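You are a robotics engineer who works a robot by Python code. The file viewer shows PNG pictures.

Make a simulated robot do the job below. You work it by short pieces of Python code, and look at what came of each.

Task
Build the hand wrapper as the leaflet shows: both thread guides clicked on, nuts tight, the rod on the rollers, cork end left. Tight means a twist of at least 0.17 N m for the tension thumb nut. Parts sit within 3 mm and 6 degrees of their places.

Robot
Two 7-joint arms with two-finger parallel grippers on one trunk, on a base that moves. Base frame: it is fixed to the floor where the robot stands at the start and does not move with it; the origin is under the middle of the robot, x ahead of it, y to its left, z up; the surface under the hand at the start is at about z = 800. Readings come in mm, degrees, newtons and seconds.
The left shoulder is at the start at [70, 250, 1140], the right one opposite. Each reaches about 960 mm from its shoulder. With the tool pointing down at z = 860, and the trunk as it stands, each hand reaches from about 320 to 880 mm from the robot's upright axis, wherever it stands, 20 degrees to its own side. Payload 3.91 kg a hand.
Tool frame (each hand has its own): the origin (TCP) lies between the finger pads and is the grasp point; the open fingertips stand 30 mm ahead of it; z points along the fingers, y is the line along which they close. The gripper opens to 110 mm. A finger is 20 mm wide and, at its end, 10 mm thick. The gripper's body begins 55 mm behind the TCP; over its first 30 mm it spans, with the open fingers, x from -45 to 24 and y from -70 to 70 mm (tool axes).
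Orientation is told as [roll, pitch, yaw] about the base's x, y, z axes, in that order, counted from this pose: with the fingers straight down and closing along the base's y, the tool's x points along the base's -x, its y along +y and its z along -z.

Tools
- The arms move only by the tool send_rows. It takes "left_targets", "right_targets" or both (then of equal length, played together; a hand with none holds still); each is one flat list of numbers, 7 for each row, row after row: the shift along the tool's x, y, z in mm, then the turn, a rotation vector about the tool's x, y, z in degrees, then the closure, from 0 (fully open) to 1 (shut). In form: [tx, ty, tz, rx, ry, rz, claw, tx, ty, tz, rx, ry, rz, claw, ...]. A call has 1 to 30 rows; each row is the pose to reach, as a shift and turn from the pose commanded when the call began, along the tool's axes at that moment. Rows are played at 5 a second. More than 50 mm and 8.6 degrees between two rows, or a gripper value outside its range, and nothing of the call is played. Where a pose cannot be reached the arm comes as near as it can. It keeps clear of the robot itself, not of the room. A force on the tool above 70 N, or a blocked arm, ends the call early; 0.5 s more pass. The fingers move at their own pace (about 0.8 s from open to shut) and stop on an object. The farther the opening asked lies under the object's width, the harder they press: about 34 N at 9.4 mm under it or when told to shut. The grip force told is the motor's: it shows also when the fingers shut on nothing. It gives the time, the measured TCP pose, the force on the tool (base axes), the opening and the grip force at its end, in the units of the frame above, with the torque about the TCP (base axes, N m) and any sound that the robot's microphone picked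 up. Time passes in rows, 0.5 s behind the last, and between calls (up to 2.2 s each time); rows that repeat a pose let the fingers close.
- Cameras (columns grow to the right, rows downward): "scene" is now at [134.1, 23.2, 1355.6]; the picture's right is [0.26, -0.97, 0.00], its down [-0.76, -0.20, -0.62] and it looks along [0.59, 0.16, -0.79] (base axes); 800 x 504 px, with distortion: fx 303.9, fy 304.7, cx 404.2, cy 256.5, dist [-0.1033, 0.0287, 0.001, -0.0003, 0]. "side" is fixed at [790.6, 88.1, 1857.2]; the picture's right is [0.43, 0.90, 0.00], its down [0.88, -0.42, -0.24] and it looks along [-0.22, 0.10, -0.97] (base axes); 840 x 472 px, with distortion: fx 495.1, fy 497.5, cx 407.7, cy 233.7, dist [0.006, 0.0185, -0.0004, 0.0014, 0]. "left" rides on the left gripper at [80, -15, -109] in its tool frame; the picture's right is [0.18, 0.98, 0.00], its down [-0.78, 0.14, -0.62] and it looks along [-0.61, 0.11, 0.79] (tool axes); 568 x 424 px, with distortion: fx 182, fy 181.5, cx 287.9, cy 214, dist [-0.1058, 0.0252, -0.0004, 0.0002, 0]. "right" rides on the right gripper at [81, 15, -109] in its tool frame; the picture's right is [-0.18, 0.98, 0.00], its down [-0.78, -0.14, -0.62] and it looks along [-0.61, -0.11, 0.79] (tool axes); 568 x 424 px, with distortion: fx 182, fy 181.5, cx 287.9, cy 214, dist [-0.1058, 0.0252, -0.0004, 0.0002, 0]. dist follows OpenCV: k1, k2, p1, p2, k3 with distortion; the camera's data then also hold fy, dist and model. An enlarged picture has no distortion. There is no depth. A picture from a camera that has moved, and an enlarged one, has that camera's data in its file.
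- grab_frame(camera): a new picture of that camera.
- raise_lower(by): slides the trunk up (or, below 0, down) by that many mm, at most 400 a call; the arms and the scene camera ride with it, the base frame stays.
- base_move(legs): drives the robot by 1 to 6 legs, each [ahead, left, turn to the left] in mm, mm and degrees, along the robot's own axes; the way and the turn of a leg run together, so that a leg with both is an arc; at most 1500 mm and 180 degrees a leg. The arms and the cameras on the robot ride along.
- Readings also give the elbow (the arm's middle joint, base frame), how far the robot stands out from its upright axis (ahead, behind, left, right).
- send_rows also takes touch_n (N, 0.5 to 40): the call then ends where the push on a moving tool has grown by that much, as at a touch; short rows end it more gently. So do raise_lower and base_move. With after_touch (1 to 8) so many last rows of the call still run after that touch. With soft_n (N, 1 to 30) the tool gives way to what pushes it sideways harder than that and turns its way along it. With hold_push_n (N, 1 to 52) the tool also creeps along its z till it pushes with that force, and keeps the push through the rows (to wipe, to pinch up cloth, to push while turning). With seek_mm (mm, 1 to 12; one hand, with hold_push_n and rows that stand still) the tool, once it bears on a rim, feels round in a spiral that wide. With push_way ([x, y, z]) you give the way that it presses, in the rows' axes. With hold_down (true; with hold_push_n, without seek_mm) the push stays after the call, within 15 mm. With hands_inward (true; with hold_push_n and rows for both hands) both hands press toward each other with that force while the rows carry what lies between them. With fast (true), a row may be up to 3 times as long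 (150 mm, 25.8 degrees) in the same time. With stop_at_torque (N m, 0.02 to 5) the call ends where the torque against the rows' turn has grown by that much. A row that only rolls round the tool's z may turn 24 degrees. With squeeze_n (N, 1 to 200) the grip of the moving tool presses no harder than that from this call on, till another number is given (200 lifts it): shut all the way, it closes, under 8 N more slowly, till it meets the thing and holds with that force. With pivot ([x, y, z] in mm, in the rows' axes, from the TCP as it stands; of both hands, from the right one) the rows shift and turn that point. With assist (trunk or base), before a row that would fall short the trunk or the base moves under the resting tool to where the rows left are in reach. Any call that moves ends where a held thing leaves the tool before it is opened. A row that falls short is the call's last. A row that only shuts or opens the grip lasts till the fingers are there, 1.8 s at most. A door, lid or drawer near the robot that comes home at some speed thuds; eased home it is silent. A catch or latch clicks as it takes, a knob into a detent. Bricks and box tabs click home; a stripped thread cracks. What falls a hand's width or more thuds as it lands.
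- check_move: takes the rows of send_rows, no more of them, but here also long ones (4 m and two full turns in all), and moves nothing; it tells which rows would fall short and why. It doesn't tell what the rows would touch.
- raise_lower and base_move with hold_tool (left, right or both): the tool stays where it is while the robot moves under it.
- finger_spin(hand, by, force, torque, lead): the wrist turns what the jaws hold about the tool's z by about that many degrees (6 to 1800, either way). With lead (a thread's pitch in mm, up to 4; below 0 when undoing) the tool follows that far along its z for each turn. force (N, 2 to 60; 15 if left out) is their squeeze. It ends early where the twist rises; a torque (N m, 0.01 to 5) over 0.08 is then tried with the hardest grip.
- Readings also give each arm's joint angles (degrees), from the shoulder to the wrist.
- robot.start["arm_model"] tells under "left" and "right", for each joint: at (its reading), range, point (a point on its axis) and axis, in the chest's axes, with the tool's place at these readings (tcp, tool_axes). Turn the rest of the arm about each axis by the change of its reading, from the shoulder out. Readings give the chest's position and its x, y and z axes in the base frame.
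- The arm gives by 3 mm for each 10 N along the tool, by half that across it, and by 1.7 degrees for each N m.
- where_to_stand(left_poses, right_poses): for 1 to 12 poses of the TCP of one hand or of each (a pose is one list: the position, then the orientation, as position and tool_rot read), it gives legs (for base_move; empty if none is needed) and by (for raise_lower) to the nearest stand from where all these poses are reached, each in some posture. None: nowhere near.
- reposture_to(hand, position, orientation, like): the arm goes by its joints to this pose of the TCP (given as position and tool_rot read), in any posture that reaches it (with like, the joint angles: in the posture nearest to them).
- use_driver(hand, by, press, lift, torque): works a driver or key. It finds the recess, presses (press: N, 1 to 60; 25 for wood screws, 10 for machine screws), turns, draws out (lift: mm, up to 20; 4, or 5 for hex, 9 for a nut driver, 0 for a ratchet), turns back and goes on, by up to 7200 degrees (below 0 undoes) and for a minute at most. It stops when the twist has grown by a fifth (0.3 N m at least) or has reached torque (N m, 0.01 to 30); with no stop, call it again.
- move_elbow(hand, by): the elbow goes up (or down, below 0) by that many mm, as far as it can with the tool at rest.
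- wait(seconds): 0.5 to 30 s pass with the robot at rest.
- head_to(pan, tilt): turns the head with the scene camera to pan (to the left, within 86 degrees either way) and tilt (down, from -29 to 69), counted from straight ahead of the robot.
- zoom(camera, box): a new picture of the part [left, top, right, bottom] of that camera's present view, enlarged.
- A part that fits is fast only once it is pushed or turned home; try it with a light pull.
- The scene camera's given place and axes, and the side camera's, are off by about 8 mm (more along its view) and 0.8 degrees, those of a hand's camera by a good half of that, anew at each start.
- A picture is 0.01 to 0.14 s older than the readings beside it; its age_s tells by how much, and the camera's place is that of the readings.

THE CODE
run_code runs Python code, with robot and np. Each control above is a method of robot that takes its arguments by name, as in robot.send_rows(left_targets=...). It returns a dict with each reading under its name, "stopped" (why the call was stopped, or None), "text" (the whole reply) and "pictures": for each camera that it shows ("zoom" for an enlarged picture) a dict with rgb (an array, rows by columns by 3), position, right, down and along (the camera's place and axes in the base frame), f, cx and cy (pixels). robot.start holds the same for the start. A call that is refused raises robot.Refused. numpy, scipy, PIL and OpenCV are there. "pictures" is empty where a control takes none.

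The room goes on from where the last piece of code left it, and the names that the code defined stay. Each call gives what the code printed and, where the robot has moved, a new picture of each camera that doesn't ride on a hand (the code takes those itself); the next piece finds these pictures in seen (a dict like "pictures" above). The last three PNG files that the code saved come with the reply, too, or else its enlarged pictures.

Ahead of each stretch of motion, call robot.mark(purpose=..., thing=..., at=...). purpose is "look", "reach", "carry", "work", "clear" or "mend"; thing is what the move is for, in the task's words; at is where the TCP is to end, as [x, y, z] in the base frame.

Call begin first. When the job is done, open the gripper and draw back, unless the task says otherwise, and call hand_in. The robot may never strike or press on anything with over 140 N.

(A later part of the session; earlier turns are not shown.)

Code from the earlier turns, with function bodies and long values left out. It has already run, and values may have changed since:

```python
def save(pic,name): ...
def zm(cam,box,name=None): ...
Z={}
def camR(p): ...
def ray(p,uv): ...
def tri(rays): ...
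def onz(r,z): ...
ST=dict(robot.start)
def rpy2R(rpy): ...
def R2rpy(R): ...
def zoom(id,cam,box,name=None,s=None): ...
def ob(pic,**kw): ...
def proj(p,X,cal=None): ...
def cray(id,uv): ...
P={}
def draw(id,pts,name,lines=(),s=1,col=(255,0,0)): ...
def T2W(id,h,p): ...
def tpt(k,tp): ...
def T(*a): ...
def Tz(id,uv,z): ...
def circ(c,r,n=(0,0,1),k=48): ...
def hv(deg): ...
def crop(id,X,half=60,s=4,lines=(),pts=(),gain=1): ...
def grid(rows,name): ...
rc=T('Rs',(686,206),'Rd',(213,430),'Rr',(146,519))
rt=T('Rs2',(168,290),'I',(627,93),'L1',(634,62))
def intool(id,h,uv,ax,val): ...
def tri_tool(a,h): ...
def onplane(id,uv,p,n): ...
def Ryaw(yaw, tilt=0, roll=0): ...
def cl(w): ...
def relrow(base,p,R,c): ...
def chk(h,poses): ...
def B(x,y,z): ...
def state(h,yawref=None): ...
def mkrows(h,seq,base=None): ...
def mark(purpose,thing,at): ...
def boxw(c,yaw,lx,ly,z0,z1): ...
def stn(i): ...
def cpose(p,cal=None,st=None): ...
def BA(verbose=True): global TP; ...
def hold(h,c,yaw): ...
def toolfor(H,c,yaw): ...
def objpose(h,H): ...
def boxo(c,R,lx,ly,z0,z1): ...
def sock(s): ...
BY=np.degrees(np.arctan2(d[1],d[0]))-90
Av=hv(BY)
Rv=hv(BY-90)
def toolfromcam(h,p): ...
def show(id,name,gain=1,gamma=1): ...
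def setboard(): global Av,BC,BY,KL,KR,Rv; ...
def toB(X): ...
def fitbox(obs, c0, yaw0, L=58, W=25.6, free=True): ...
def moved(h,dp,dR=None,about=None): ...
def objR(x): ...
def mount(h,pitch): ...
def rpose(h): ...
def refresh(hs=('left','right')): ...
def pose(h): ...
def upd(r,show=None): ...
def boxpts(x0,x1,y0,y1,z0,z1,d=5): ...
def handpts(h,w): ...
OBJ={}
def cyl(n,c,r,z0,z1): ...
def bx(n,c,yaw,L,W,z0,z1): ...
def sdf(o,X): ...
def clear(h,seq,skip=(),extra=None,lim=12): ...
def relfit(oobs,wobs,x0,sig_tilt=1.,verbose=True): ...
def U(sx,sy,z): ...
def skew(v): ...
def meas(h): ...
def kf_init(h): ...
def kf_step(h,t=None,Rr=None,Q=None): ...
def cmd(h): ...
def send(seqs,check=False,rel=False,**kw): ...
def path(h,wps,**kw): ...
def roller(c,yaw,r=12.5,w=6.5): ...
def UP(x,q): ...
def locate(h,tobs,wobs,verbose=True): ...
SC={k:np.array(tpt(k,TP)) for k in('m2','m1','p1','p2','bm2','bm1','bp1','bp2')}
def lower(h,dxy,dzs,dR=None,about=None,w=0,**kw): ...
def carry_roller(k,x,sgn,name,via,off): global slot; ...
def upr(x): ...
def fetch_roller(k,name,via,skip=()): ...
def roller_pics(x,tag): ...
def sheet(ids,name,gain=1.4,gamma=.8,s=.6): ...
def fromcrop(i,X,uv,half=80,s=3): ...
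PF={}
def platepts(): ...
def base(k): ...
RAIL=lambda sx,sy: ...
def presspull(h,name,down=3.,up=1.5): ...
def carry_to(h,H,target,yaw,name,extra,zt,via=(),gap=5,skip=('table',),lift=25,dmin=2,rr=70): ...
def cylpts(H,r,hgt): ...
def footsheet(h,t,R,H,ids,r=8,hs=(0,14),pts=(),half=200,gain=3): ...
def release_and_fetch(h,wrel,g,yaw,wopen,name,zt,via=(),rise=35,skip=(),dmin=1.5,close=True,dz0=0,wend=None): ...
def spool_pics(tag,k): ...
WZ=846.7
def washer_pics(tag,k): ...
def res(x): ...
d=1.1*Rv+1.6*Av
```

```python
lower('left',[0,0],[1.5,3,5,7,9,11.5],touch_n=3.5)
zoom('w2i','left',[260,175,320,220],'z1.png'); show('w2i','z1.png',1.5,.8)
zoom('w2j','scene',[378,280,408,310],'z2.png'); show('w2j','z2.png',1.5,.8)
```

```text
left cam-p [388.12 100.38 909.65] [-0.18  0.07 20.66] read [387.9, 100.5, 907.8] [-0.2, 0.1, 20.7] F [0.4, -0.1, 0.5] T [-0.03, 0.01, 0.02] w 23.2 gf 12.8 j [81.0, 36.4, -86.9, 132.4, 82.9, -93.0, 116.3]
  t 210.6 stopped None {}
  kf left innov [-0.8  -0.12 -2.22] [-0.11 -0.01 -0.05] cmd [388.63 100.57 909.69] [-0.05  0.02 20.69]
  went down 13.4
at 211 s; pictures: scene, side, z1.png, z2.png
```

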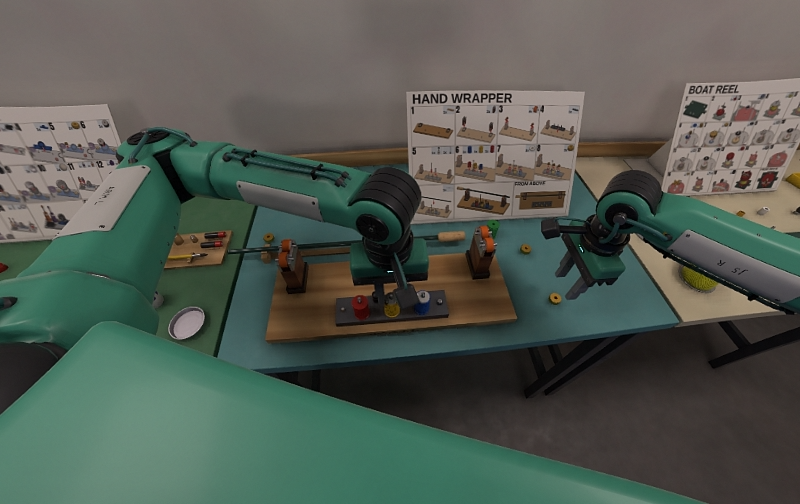

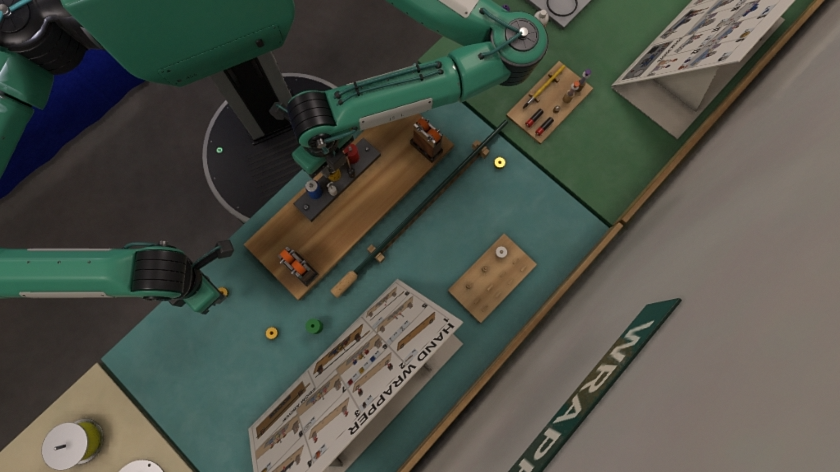

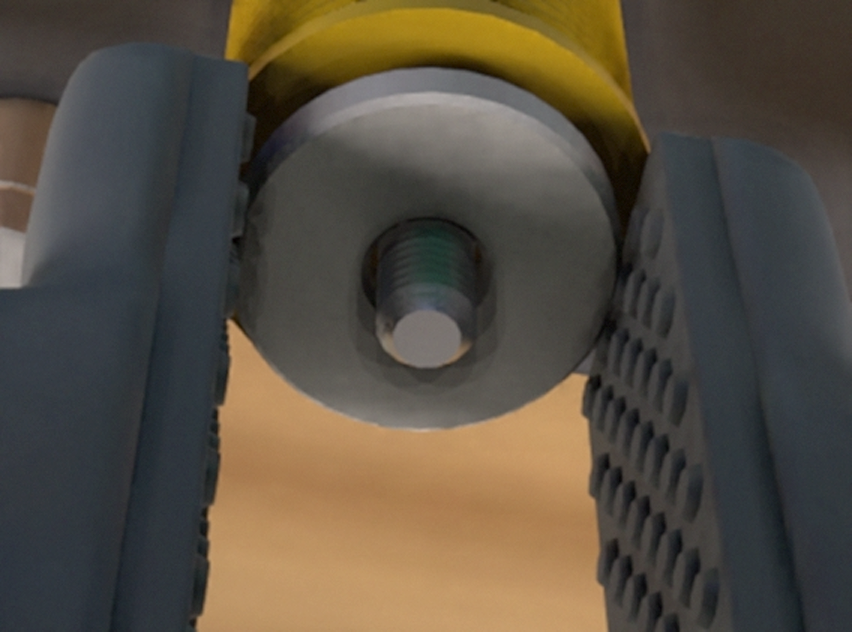

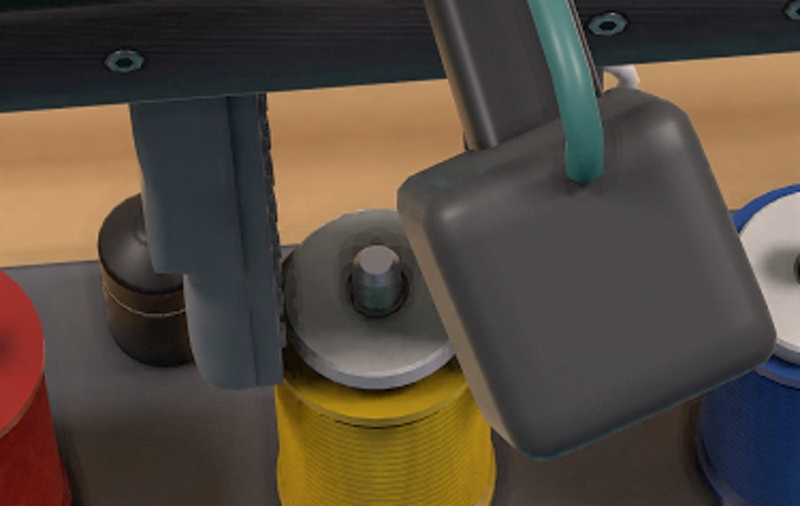

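```python
zoom('thr','left',[280,186,300,206],'z2.png'); show('thr','z2.png',1.8,.8)
a=Tz('w2a',(456,377),821.7); b=Tz('w2a',(768,431),821.7); print(a,b,P['w2'],P['w1'])
g=np.array([P['w1'][0],P['w1'][1],WZ-.4])
ok=release_and_fetch('left',30,g,BY,36,'white washer',1012,via=[B(-90,150,1000)],rise=80,skip=('w1','tray','table','yellowP'),close=False,wend=33)
print(ok)
zoom('w1a','left',[215,130,355,240],'z1.png')
draw('w1a',[P['w1']],'z1.png',[circ(P['w1'],12)])
```

```text
[707.51 308.51 821.7 ] [690.67 355.76 821.7 ] [707.68 308.22 821.68] [691.14 355.98 821.68]
22 rows; near: {'st1': (11.6, 0), 'gbs': (14.1, 3), 'gbr': (10.6, 0), 'gbf': (18.4, 0), 'gwf': (19.4, 0), 'gwr': (14.1, 0), 'blueP': (16.5, 0), 'redP': (17.2, 0)}
22 rows: every row is in reach
left cam-p [692.78 355.76 844.85] [ 0.08  0.05 20.67] read [691.3, 355.7, 845.9] [0.1, 0.0, 20.6] F [-0.1, 0.5, -0.1] T [-0.01, 0.04, -0.01] w 34.0 gf 0.0 j [76.6, 45.5, -82.5, 75.5, 81.3, -85.5, 50.4]
  t 215.6 stopped None {}
  kf left innov [ 0.91 -0.32 -0.89] [ 0.09 -0.01 -0.05] cmd [691.3  355.88 845.96] [-0.    0.01 20.69]
True
at 216 s; pictures: scene, side, z2.png, z1.png
```

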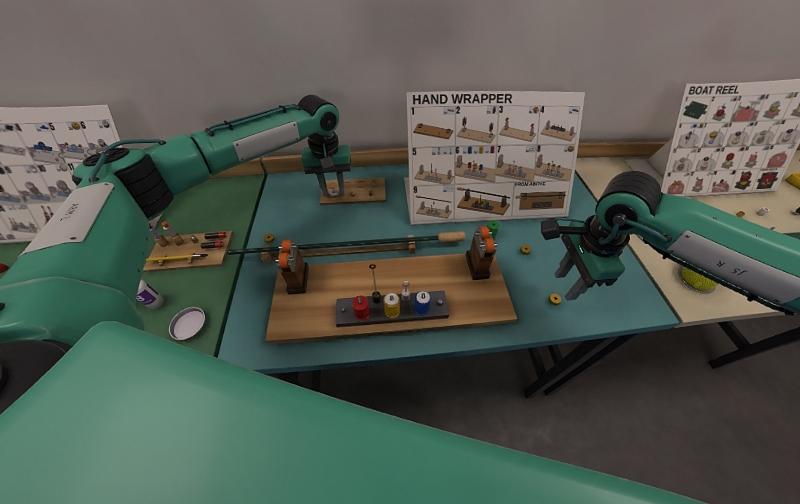

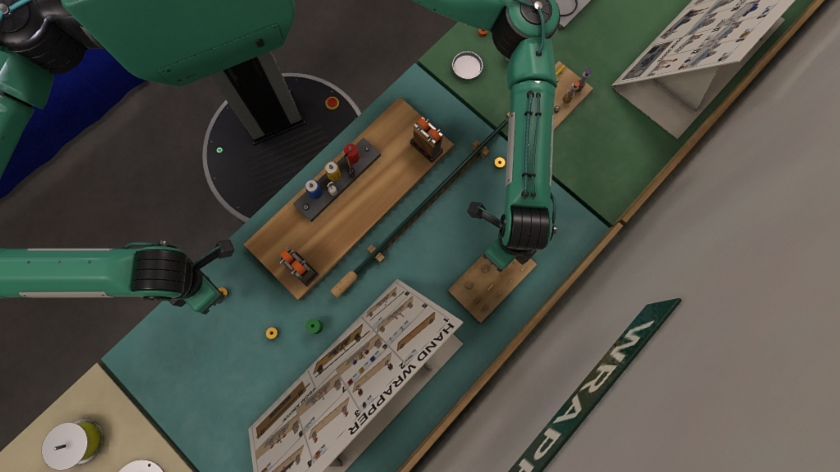

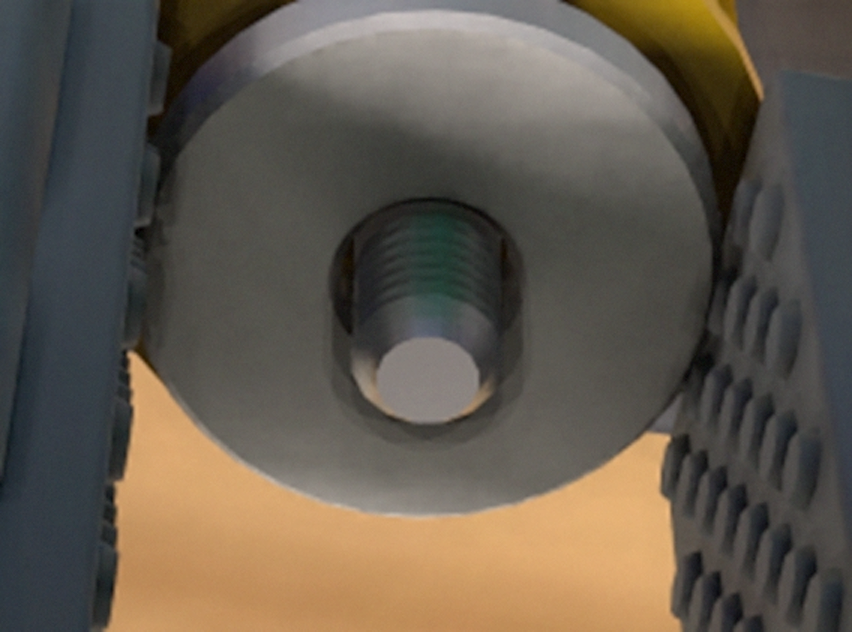

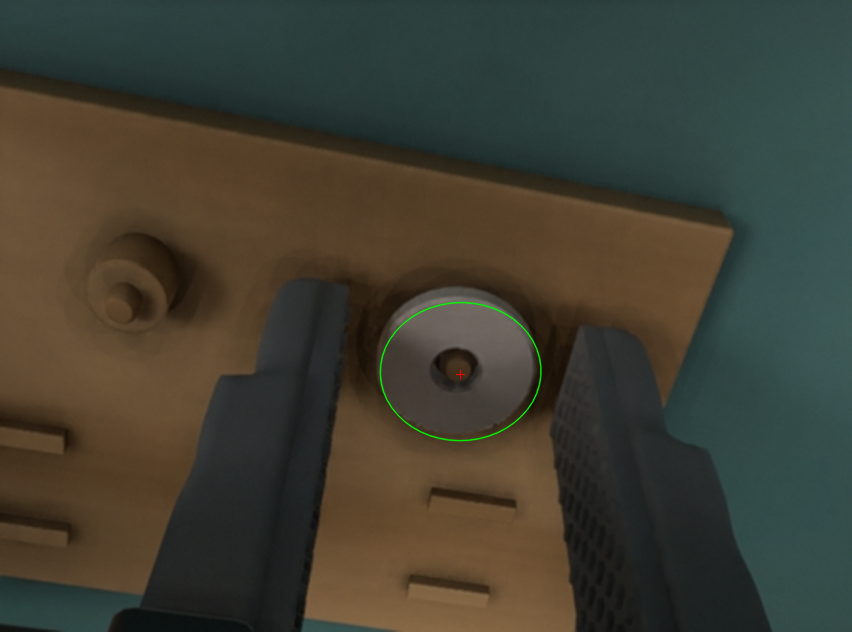

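```python
p,R=cmd('left'); p=p-1.0*Av; send({'left':[(p,R,0)]},squeeze_n=15)
zoom('w1b','left',[260,175,320,220],'z1.png'); show('w1b','z1.png',1.8,.8)
zoom('chk','scene',[345,275,440,335],'z2.png')
```

```text
left cam-p [692.39 355.88 845.24] [ 0.18  0.15 20.6 ] read [690.1, 355.6, 844.0] [0.1, 0.2, 20.6] F [0.5, 0.3, 0.4] T [0.0, 0.01, 0.0] w 23.1 gf 13.9 j [76.5, 45.6, -82.4, 75.7, 81.3, -85.6, 50.4]
  t 216.5 stopped None {}
  kf left innov [ 0.8   0.17 -1.47] [ 0.07  0.19 -0.09] cmd [690.47 355.52 845.53] [ 0.    0.03 20.68]
at 217 s; pictures: scene, side, z1.png, z2.png
```

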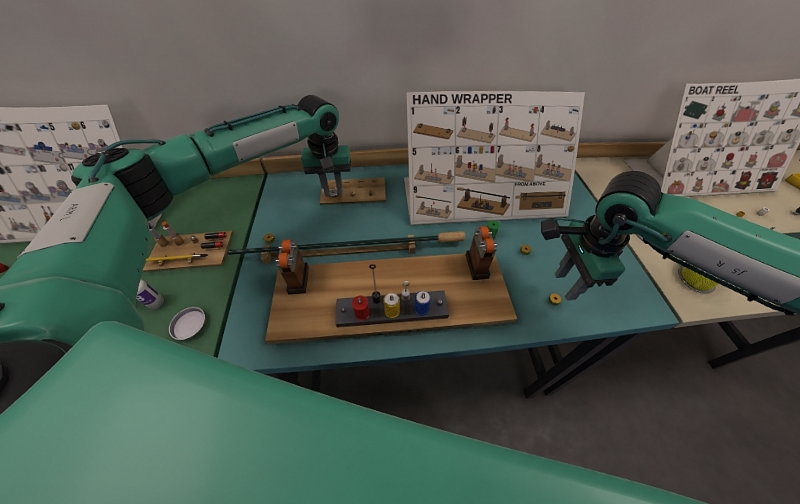

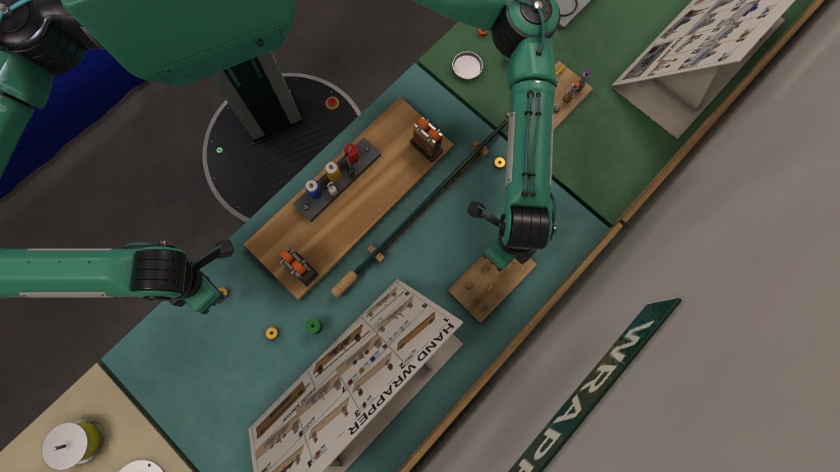

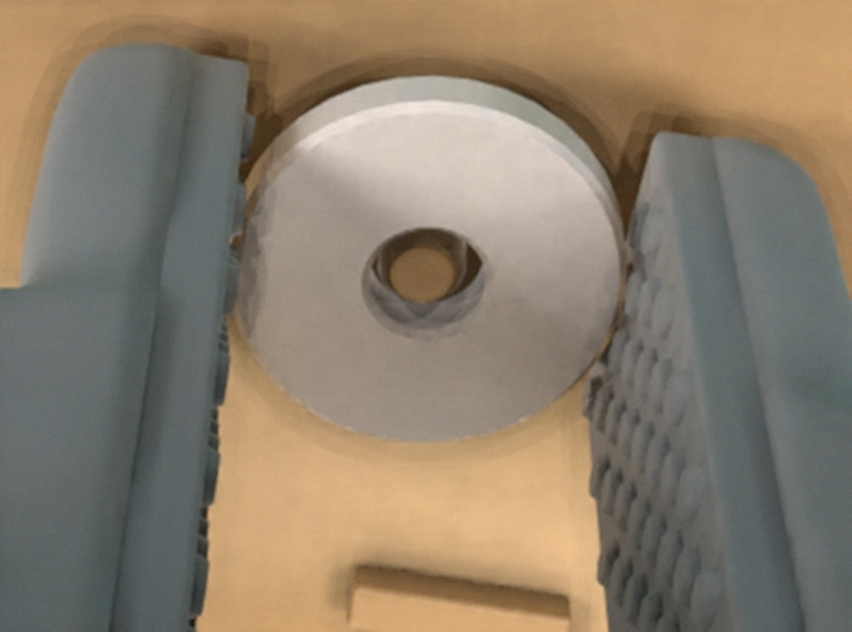

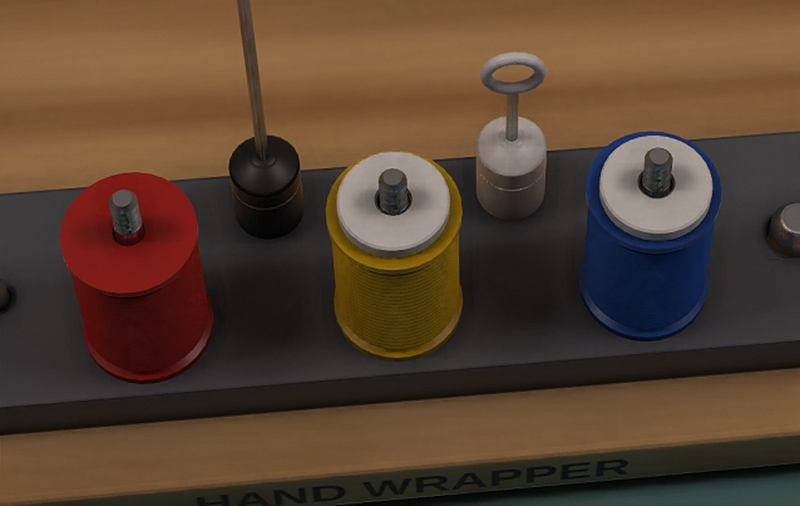

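```python
x=intool('w1b','left',(426,283),2,24.4); print(x)
HW=np.array([x[0],0,28.4])
del OBJ['w1']
ok=carry_to('left',HW,PF['sL']+.6*Rv+.9*Av,BY,'white washer',cylpts(HW,12,4),1005,gap=3,skip=('table','tray'),lift=20)
if ok: 
    washer_pics('w1c','sL')
    t,R=pose('left')
    for k in SC: print(k,proj(Z['w1cs'],t+R@np.array(SC[k])),proj(Z['w1cd'],t+R@np.array(SC[k])))
```

```text
[-0.27  0.28 24.4 ]
18 rows; near: {'st0': (2.3, 17), 'gbs': (19.5, 15), 'gbr': (16.7, 15), 'redP': (15.6, 17)}
18 rows: every row is in reach
left cam-p [368.51 152.51 928.86] [ 0.14  0.12 20.67] read [367.6, 152.6, 927.3] [0.1, 0.1, 20.6] F [0.1, -0.3, 0.1] T [-0.01, 0.0, 0.0] w 23.1 gf 12.7 j [81.0, 45.7, -84.2, 138.8, 85.3, -94.3, 113.2]
  t 220.4 stopped None {}
  kf left innov [ 0.06 -0.06  2.24] [ 0.09  0.15 -0.07] cmd [368.   152.66 926.37] [ 0.01  0.03 20.7 ]
part at [-55.41 -50.84 900.46] target [-55.67 -51.23 894.42]
m2 [576.95 163.26] [189.04 213.23]
m1 [473.91 170.93] [245.58 161.19]
p1 [220.79 189.77] [381.26  36.32]
p2 [115.5  197.61] [436.39 -14.42]
bm2 [564.96 -14.09] [311.09 327.02]
bm1 [468.18  -7.41] [367.63 274.14]
bp1 [230.62   8.99] [503.29 147.27]
bp2 [131.86  15.81] [558.41  95.71]
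at 220 s; pictures: scene, side, z1.png, z2.png, z3.png
```

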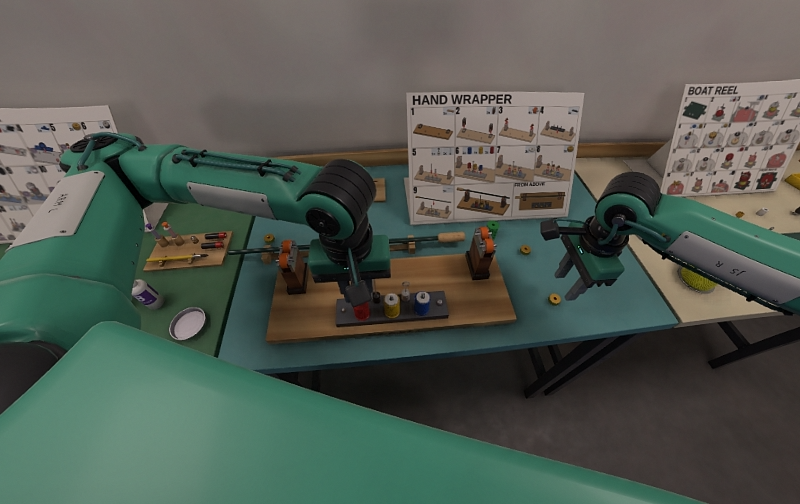

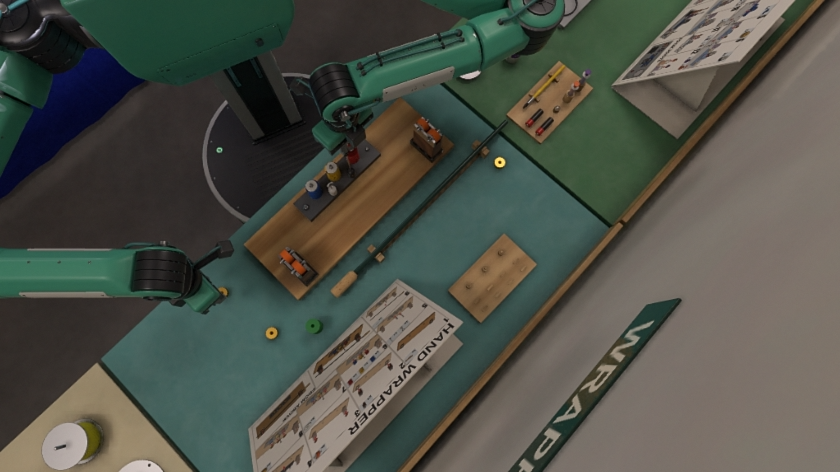

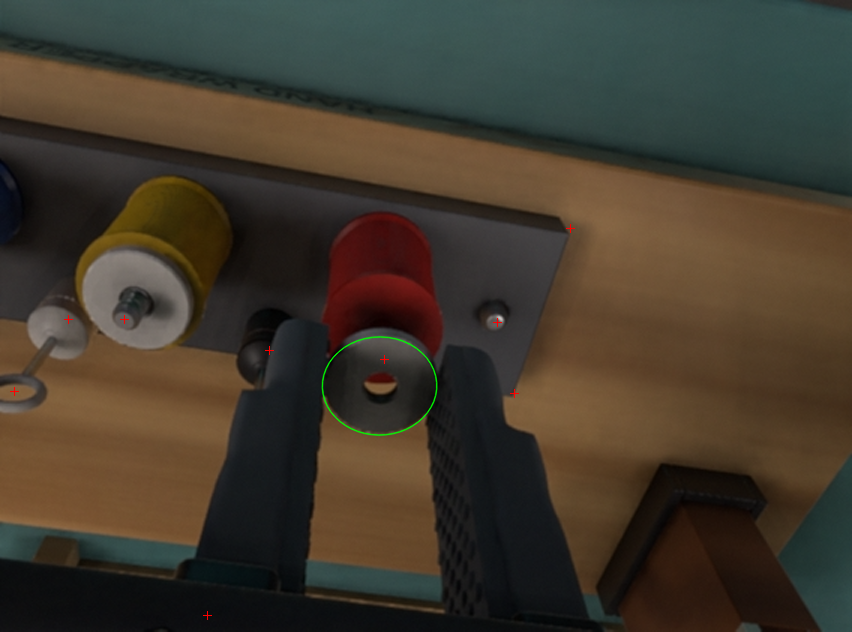

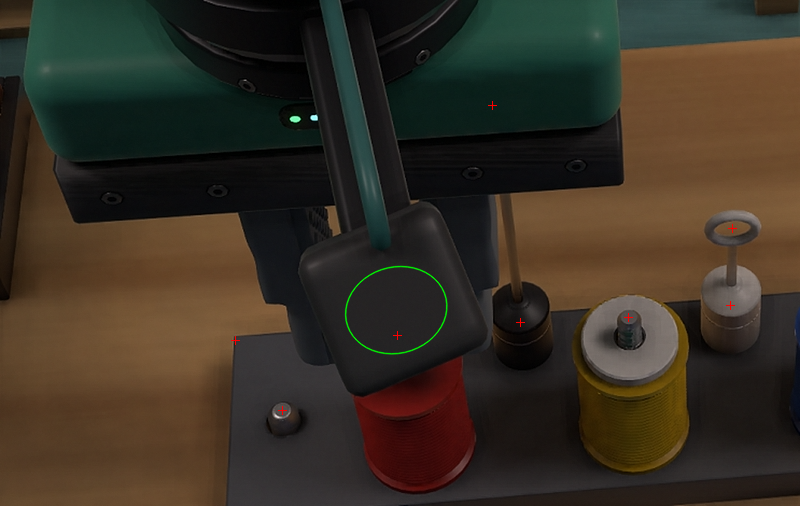

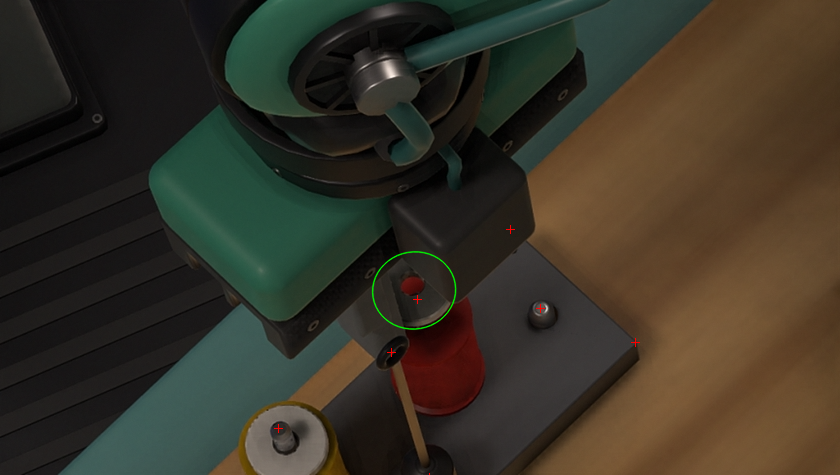

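```python
wob=[('w1c',PF['sM'],(123,321)),('w1c',PF['pinL'],(496,321)),('w1c',PF['c_nl'],(569,232)),('w1c',PF['c_fl'],(514,396)),('w1c',PF['ringW'],(14,392))]
sob=[('w1cs',PF['sM'],(629,318)),('w1cs',PF['pinL'],(281,410)),('w1cs',PF['ringW'],(732,228))]
dob=[('w1cd',PF['sM'],(280,430)),('w1cd',PF['pinL'],(541,309)),('w1cd',PF['c_fl'],(637,344)),('w1cd',PF['ringB'],(392,352))]
tob=[('w1cs',SC['m2'],(576,165)),('w1cs',SC['m1'],(472,173)),('w1cs',SC['p1'],(218,191)),('w1cs',SC['p2'],(112,198)),
('w1cd',SC['bm2'],(314,326)),('w1cd',SC['bm1'],(370,273)),('w1cd',SC['bp1'],(507,146)),('w1cd',SC['bp2'],(563,95))]
t,R=locate('left',tob,wob+sob+dob)
zoom('w1e','left',[260,175,320,220],'z1.png'); show('w1e','z1.png',1.8,.8)
print('washer',toB(t+R@HW),'stud',toB(PF['sL']))
```

```text
true tool [-55.68 -51.37 928.84] delta [-0.43  0.2  -0.03 -0.16  0.06 -0.04] sd [0.17 0.14 0.3 ] res [-1. -0. -0. -0.  0.  0.  1.  1. -0. -0. -0.  0. -1.  0. -1.  0. -0. -1. -0.  2.  0. -2. -0. -1. -0.  0. -0. -1.  0. -0.  0.  0. -0. -1.  0.  0. -0. -1.  1.
  0.]
washer [-55.69 -51.23 900.43] stud [-56.27 -52.13 894.42]
at 220 s; pictures: z1.png
```

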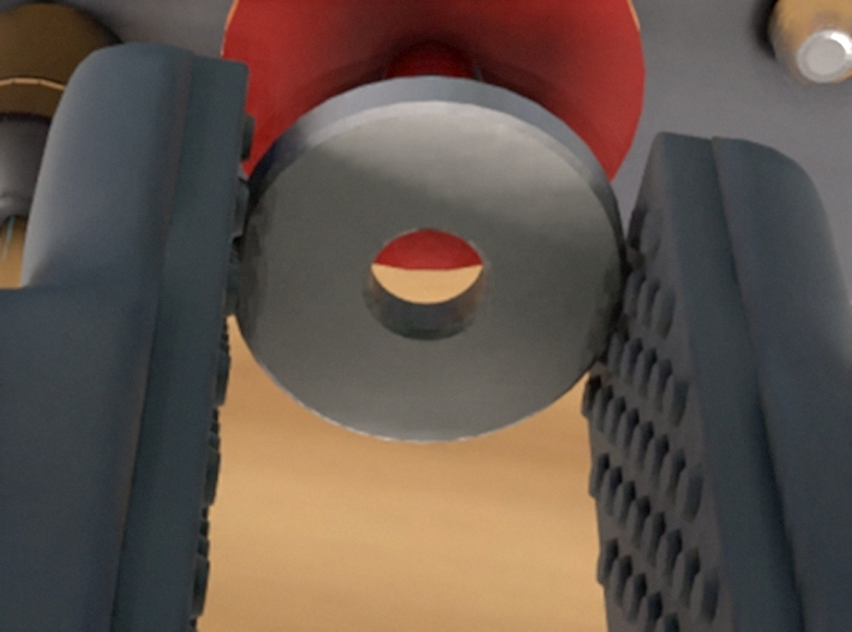

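```python
mark('carry','white washer',PF['sL']+[0,0,17])
lower('left',-.6*Rv-.9*Av,[2,4,5,5])
zoom('w1g','left',[260,175,320,220],'z1.png'); show('w1g','z1.png',1.5,.8)
zoom('w1h','side',[338,128,362,152],'z2.png'); show('w1h','z2.png',1.8,.8)
```

```text
left cam-p [367.04 152.29 921.77] [ 0.19  0.05 20.62] read [367.8, 152.8, 921.1] [0.1, 0.2, 20.6] F [-0.6, 0.5, 0.5] T [-0.01, 0.01, -0.03] w 23.1 gf 12.9 j [80.4, 45.7, -84.7, 138.8, 84.4, -94.0, 113.2]
  t 221.3 stopped None {}
  kf left innov [ 0.55 -0.42 -0.08] [ 0.11  0.13 -0.04] cmd [367.03 152.84 921.36] [ 0.02  0.03 20.7 ]
  went down 7.1
at 221 s; pictures: scene, side, z1.png, z2.png
```

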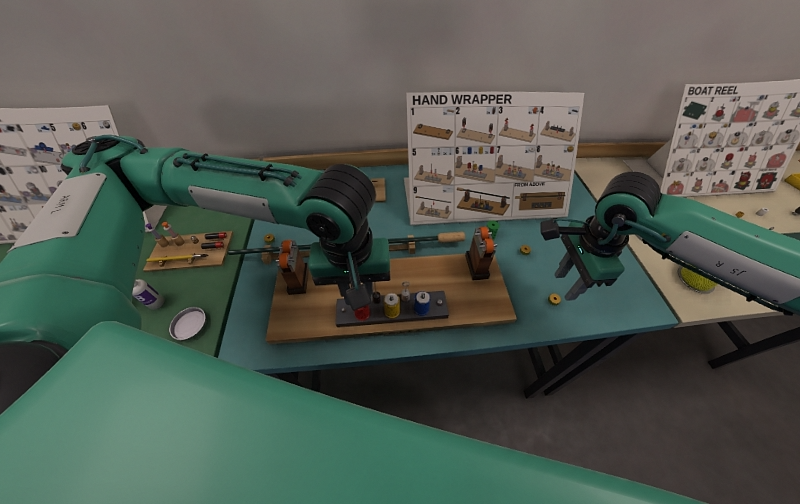

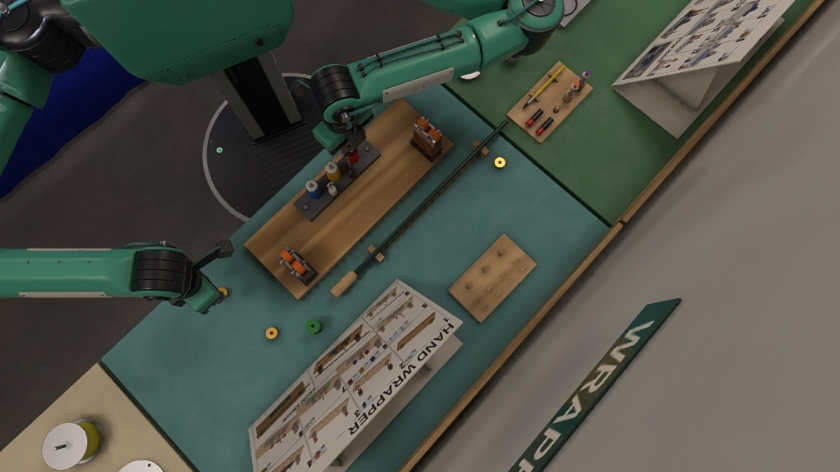

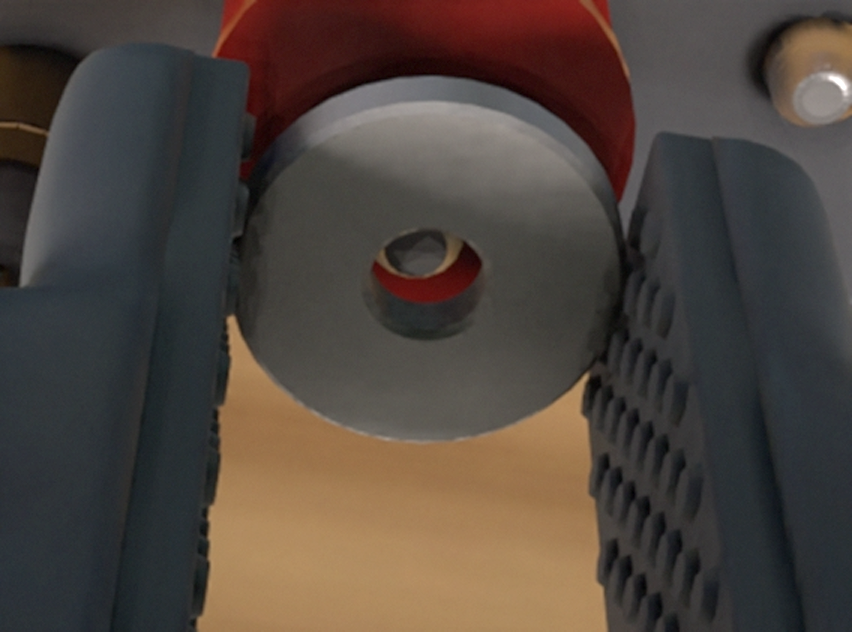

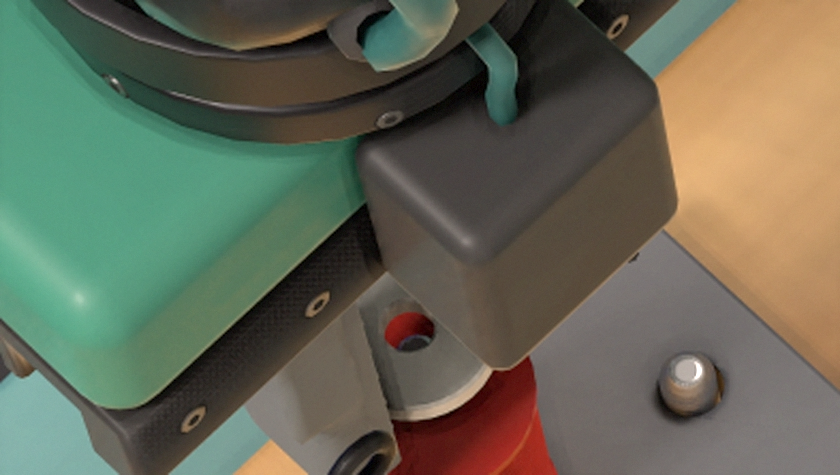

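```python
lower('left',.35*Rv+.3*Av,[1,3,5,7,9.5,12],touch_n=3.5)
zoom('w1i','left',[260,175,320,220],'z1.png'); show('w1i','z1.png',1.5,.8)
zoom('n1s','scene',[254,228,284,250],'z2.png'); show('n1s','z2.png',1.5,.8)
zoom('n1d','side',[485,152,515,172],'z3.png'); show('n1d','z3.png',1.2,.9)
```

```text
left cam-p [368.19 152.83 910.81] [ 0.09  0.08 20.56] read [365.9, 152.8, 909.1] [0.0, 0.1, 20.6] F [2.2, -1.2, 2.7] T [-0.03, -0.03, -0.03] w 23.1 gf 12.8 j [79.0, 45.9, -85.7, 138.7, 82.2, -93.3, 112.8]
  t 223.3 stopped stopped in row 6 (left hand): the force on the tool changed by as much as was asked; the commanded pose now lies on the row's line, as far along as the tool got {}
  kf left innov [-0.73  0.41 -0.22] [ 0.05  0.12 -0.07] cmd [367.34 152.66 909.15] [ 0.03  0.03 20.7 ]
  went down 11.0
at 223 s; pictures: scene, side, z1.png, z2.png, z3.png
```

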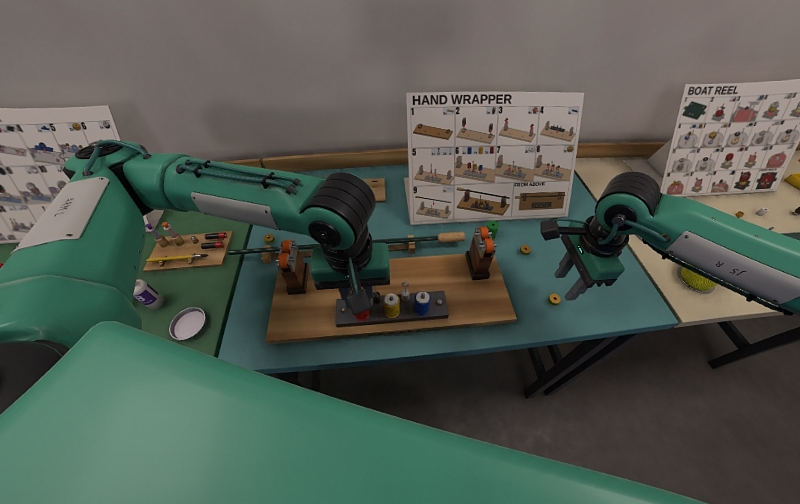

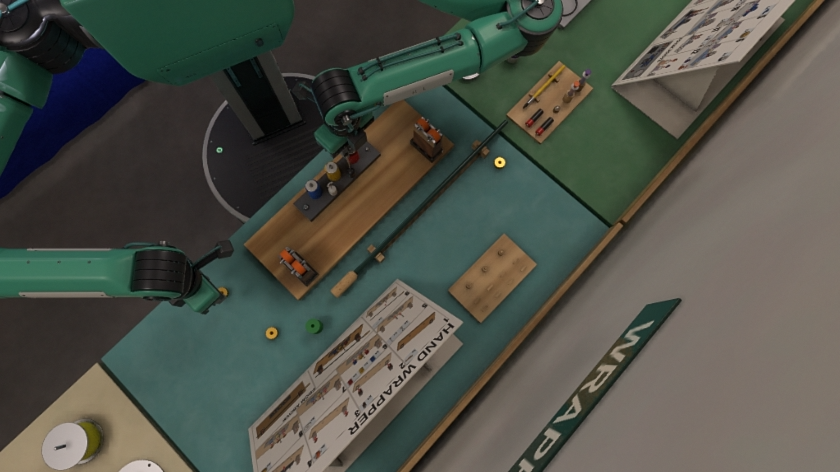

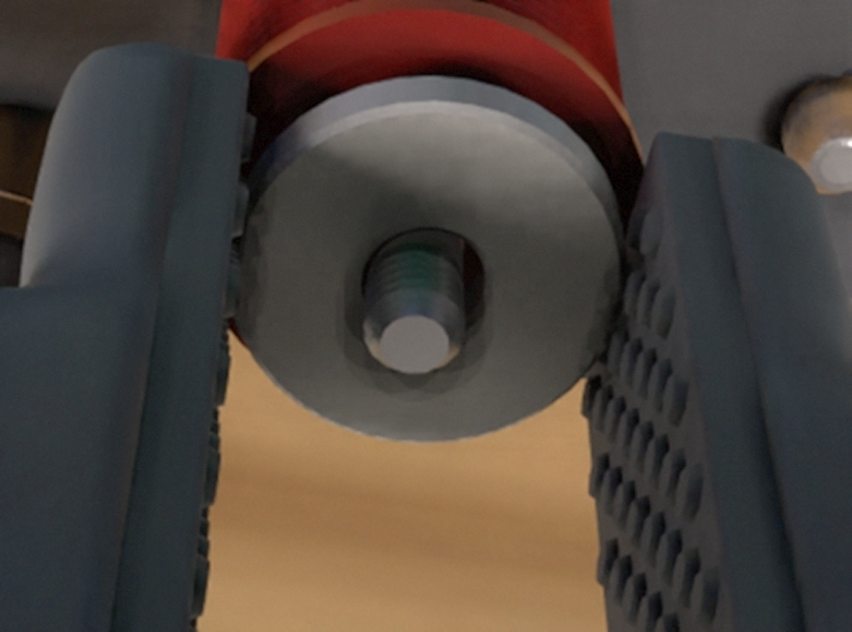

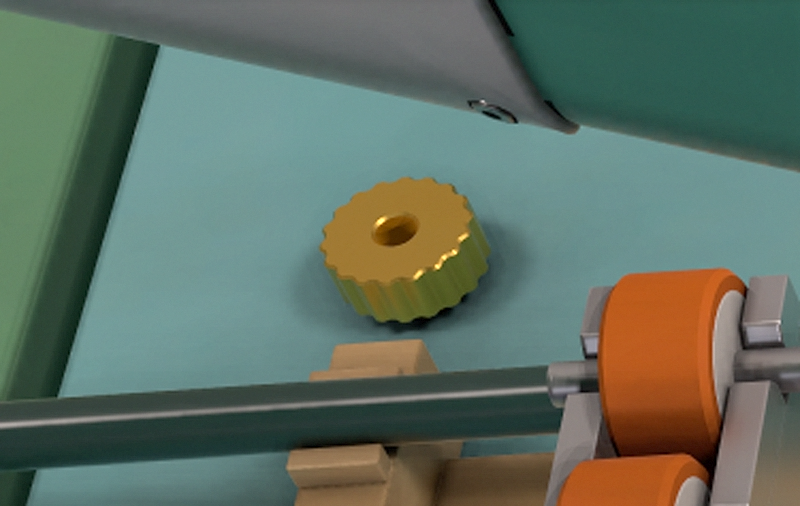

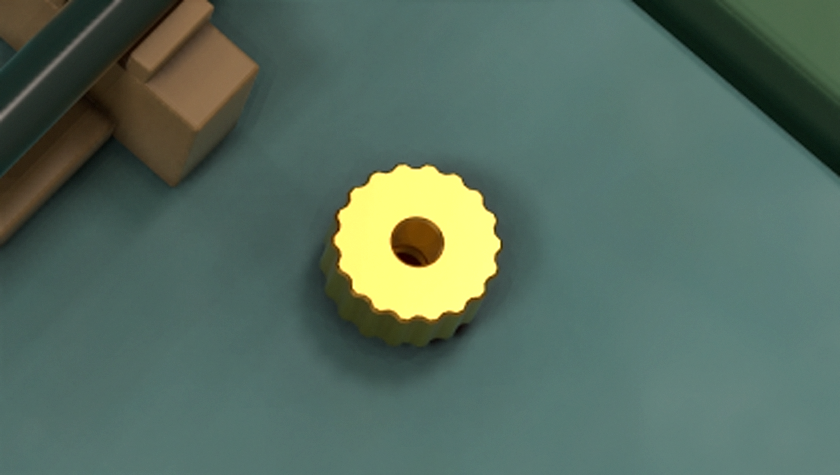

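```python
c=proj(Z['w1i'],P['nut3']) if False else None
zoom('n3r','right',[255,120,325,175],'z1.png'); show('n3r','z1.png',1.5,.8)
draw('n3r',[P['nut3']],'z1.png',[])
zoom('n3s','scene',[540,288,570,310],'z2.png'); show('n3s','z2.png',1.5,.8)
zoom('lf8','scene',[528,140,580,186],'z3.png'); show('lf8','z3.png',1.3,.9)
for h in('left','right'): print(h,[j['range'] for j in robot.start['arm_model'][h]['joints']] if 'joints' in robot.start['arm_model'][h] else robot.start['arm_model'][h])
```

```text
left {'at': [94.42, 73.06, -68.08, 100.52, 96.39, -115.27, 29.29], 'range': [[-66.0, 170.0], [-23.0, 147.0], [-147.0, 147.0], [2.0, 144.0], [-164.0, 164.0], [-115.0, 115.0], [-172.0, 172.0]], 'point': [[65.7, 172.7, 0.8], [65.7, 248.3, 1.0], [100.5, 363.1, 4.0], [198.9, 625.5, 19.8], [300.9, 591.1, 73.0], [498.9, 480.1, 181.6], [499.3, 480.2, 126.6]], 'axis': [[0.0, -1.0, -0.0015], [-0.0809, -0.0015, 0.9967], [-0.2905, -0.9566, -0.025], [0.4311, -0.1075, -0.8959], [-0.7869, 0.4411, -0.4315], [-0.4868, -0.8735, -0.0052], [-0.007, -0.002, 1.0]], 'slides': [False, False, False, False, False, False, False], 'tcp': [500.3, 480.5, -8.4], 'tool_axes': [[-1.0, -0.0028, -0.007], [-0.0028, 1.0, 0.002], [0.007, 0.002, -1.0]]}
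right {'at': [88.5, 19.68, -67.37, 93.15, -90.4, 112.09, -106.91], 'range': [[-66.0, 170.0], [-23.0, 147.0], [-147.0, 147.0], [2.0, 144.0], [-164.0, 164.0], [-115.0, 115.0], [-172.0, 172.0]], 'point': [[65.7, -176.1, 0.3], [65.7, -251.7, 0.2], [178.6, -292.1, -2.4], [448.6, -369.0, -0.8], [499.4, -269.9, 44.1], [566.6, -47.1, 139.6], [566.9, -47.0, 84.6]], 'axis': [[0.0, -1.0, -0.0015], [-0.0223, 0.0015, -0.9998], [0.9414, -0.3367, -0.0215], [-0.1089, -0.3636, 0.9252], [0.2671, 0.8858, 0.3796], [-0.9567, 0.291, -0.0058], [0.0066, 0.0019, -1.0]], 'slides': [False, False, False, False, False, False, False], 'tcp': [567.8, -46.7, -50.4], 'tool_axes': [[-1.0, 0.0001, -0.0066], [0.0001, 1.0, 0.0019], [0.0066, 0.0019, -1.0]]}
at 223 s; pictures: z1.png, z2.png, z3.png
```

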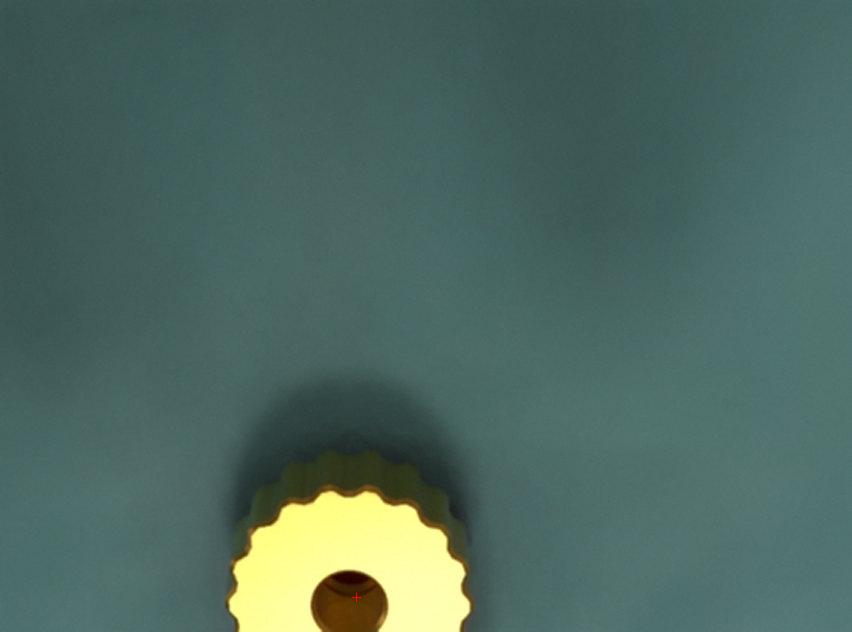

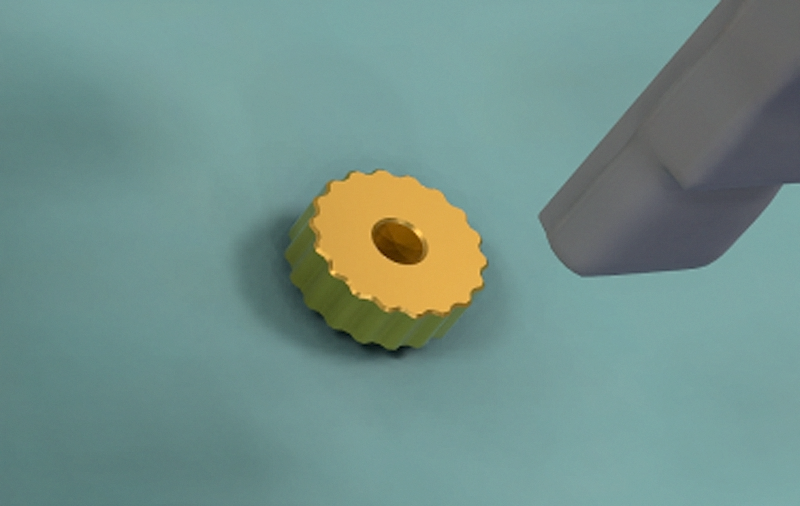

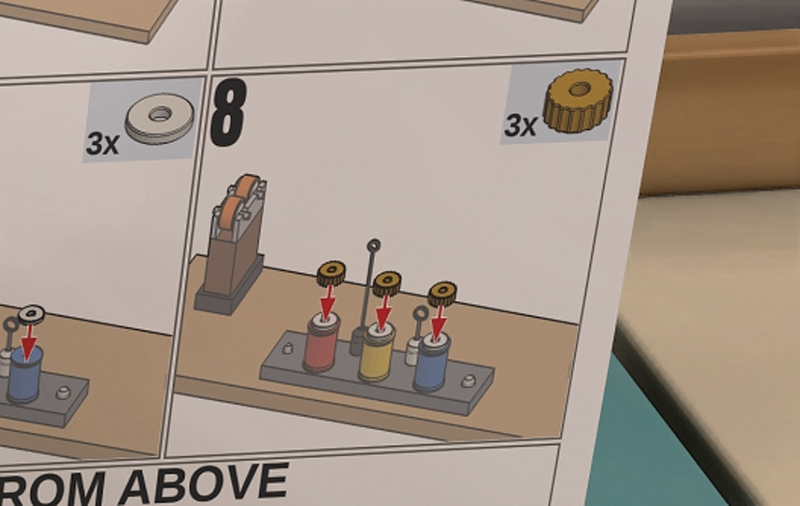

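```python
n3=T('n3r',(349,604),'n3s',(400,241)); n1=T('n1s',(395,229),'n1d',(417,242)); print(n3,P['nut3'],n1,P['nut1'])
zoom('n2s','scene',[510,239,540,261]); zoom('n2d','side',[257,323,287,343])
draw('n2s',[P['nut2']],'z1.png',[circ(P['nut2'],12),circ(P['nut2']-[0,0,10],12)])
draw('n2d',[P['nut2']],'z2.png',[circ(P['nut2'],12),circ(P['nut2']-[0,0,10],12)])
draw('n3s',[n3],'z3.png',[circ(n3,12),circ(n3-[0,0,10],12),circ(n3,3.5)])
def chk(h,p,yaws,w=30):
    p0,R0_=cmd(h); y0=R2rpy(R0_)[2]
    seq=[(np.array([p0[0],p0[1],1000.]),R0_,w),(np.array([p[0],p[1],1000.]),Ryaw(yaws[0]),w)]+[(np.array(p,float),Ryaw(y),w) for y in yaws]
    return send({h:seq},check=True)
for k in('sR','sM'):
    r=chk('right',[PF[k][0],PF[k][1],920],[-69,-20,20,50,80,20,-60,-120,-160,-200,-230])
```

```text
(array([ 514.8 , -215.65,  815.67]), [0.4, 0.4]) [ 515.53 -216.17  813.73] (array([508.26, 448.37, 813.96]), [0.3, 0.3]) [508.08 448.23 813.73]
Traceback (most recent call last):
  File "code136", line 5, in <module>
    draw('n3s',[n3],'z3.png',[circ(n3,12),circ(n3-[0,0,10],12),circ(n3,3.5)])
                              ~~~~^^^^^^^
  File "code19", line 11, in circ
    t=np.linspace(0,2*np.pi,k+1)[:,None];return np.array(c)+r*(np.cos(t)*a+np.sin(t)*b)
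                                                ~~~~~~~~^^^
ValueError: setting an array element with a sequence. The requested array has an inhomogeneous shape after 1 dimensions. The detected shape was (2,) + inhomogeneous part.
at 223 s; pictures: z1.png, z2.png
```

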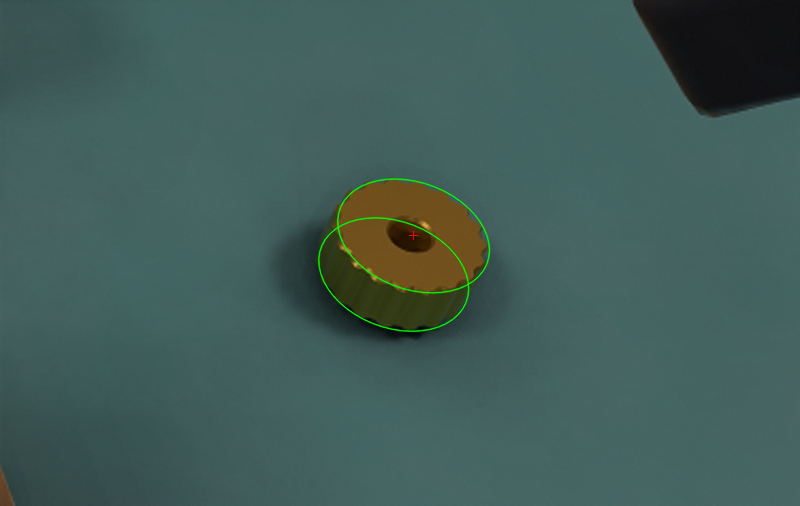

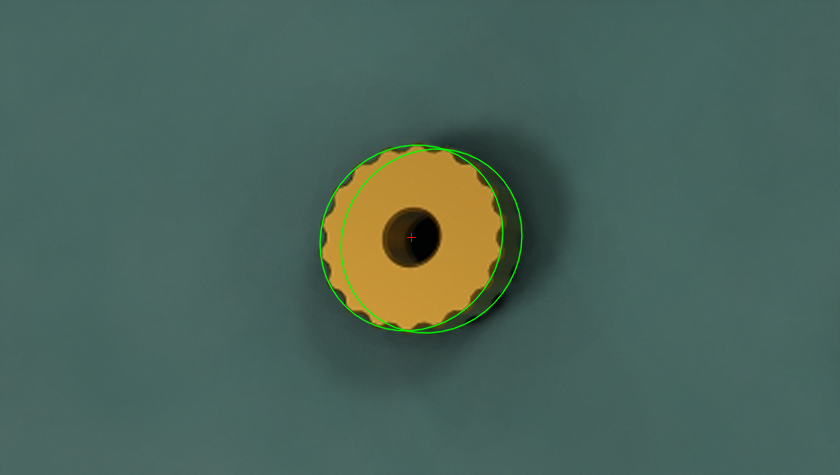

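```python
def chk(h,p,yaws,w=30):
    p0,R0_=cmd(h)
    seq=[(np.array([p0[0],p0[1],1000.]),R0_,w),(np.array([p[0],p[1],1000.]),Ryaw(yaws[0]),w)]+[(np.array(p,float),Ryaw(y),w) for y in yaws]
    return send({h:seq},check=True)
print('right j',ST['right_joint angles'],'left j',ST['left_joint angles'])
r=chk('right',[PF['sR'][0],PF['sR'][1]-120,920],[-69,-20,20,50,80,20,-60,-120,-160,-200,-230])
r=chk('left',[PF['sL'][0],PF['sL'][1],920],[20,50,70,0,-60,-120,-160,-200,-230])
print(toB(P['nut1']),toB(P['nut2']),toB(P['nut3']),toB(rc[0]),toB(rt[0]))
```

```text
right j [79.1, 49.9, -85.5, 115.1, -98.0, 89.3, -45.7] left j [79.0, 45.9, -85.7, 138.7, 82.2, -93.3, 112.8]
13 rows: every row is in reach
11 rows: left hand would fall short: row 9, 10, 11 (row 9: joint 6, 7 at its end (1 is at the shoulder); short by 2.0 mm and 115.0 degrees; another posture of the arm reaches the last pose; with assist the robot looks for a place from which the rows are in reach)
[-282.62  184.06  813.73] [324.33  92.47 813.84] [341.5  -43.88 813.73] [180.07 131.07 825.19] [-360.27  130.78  825.07]
at 223 s; pictures: scene, side
```

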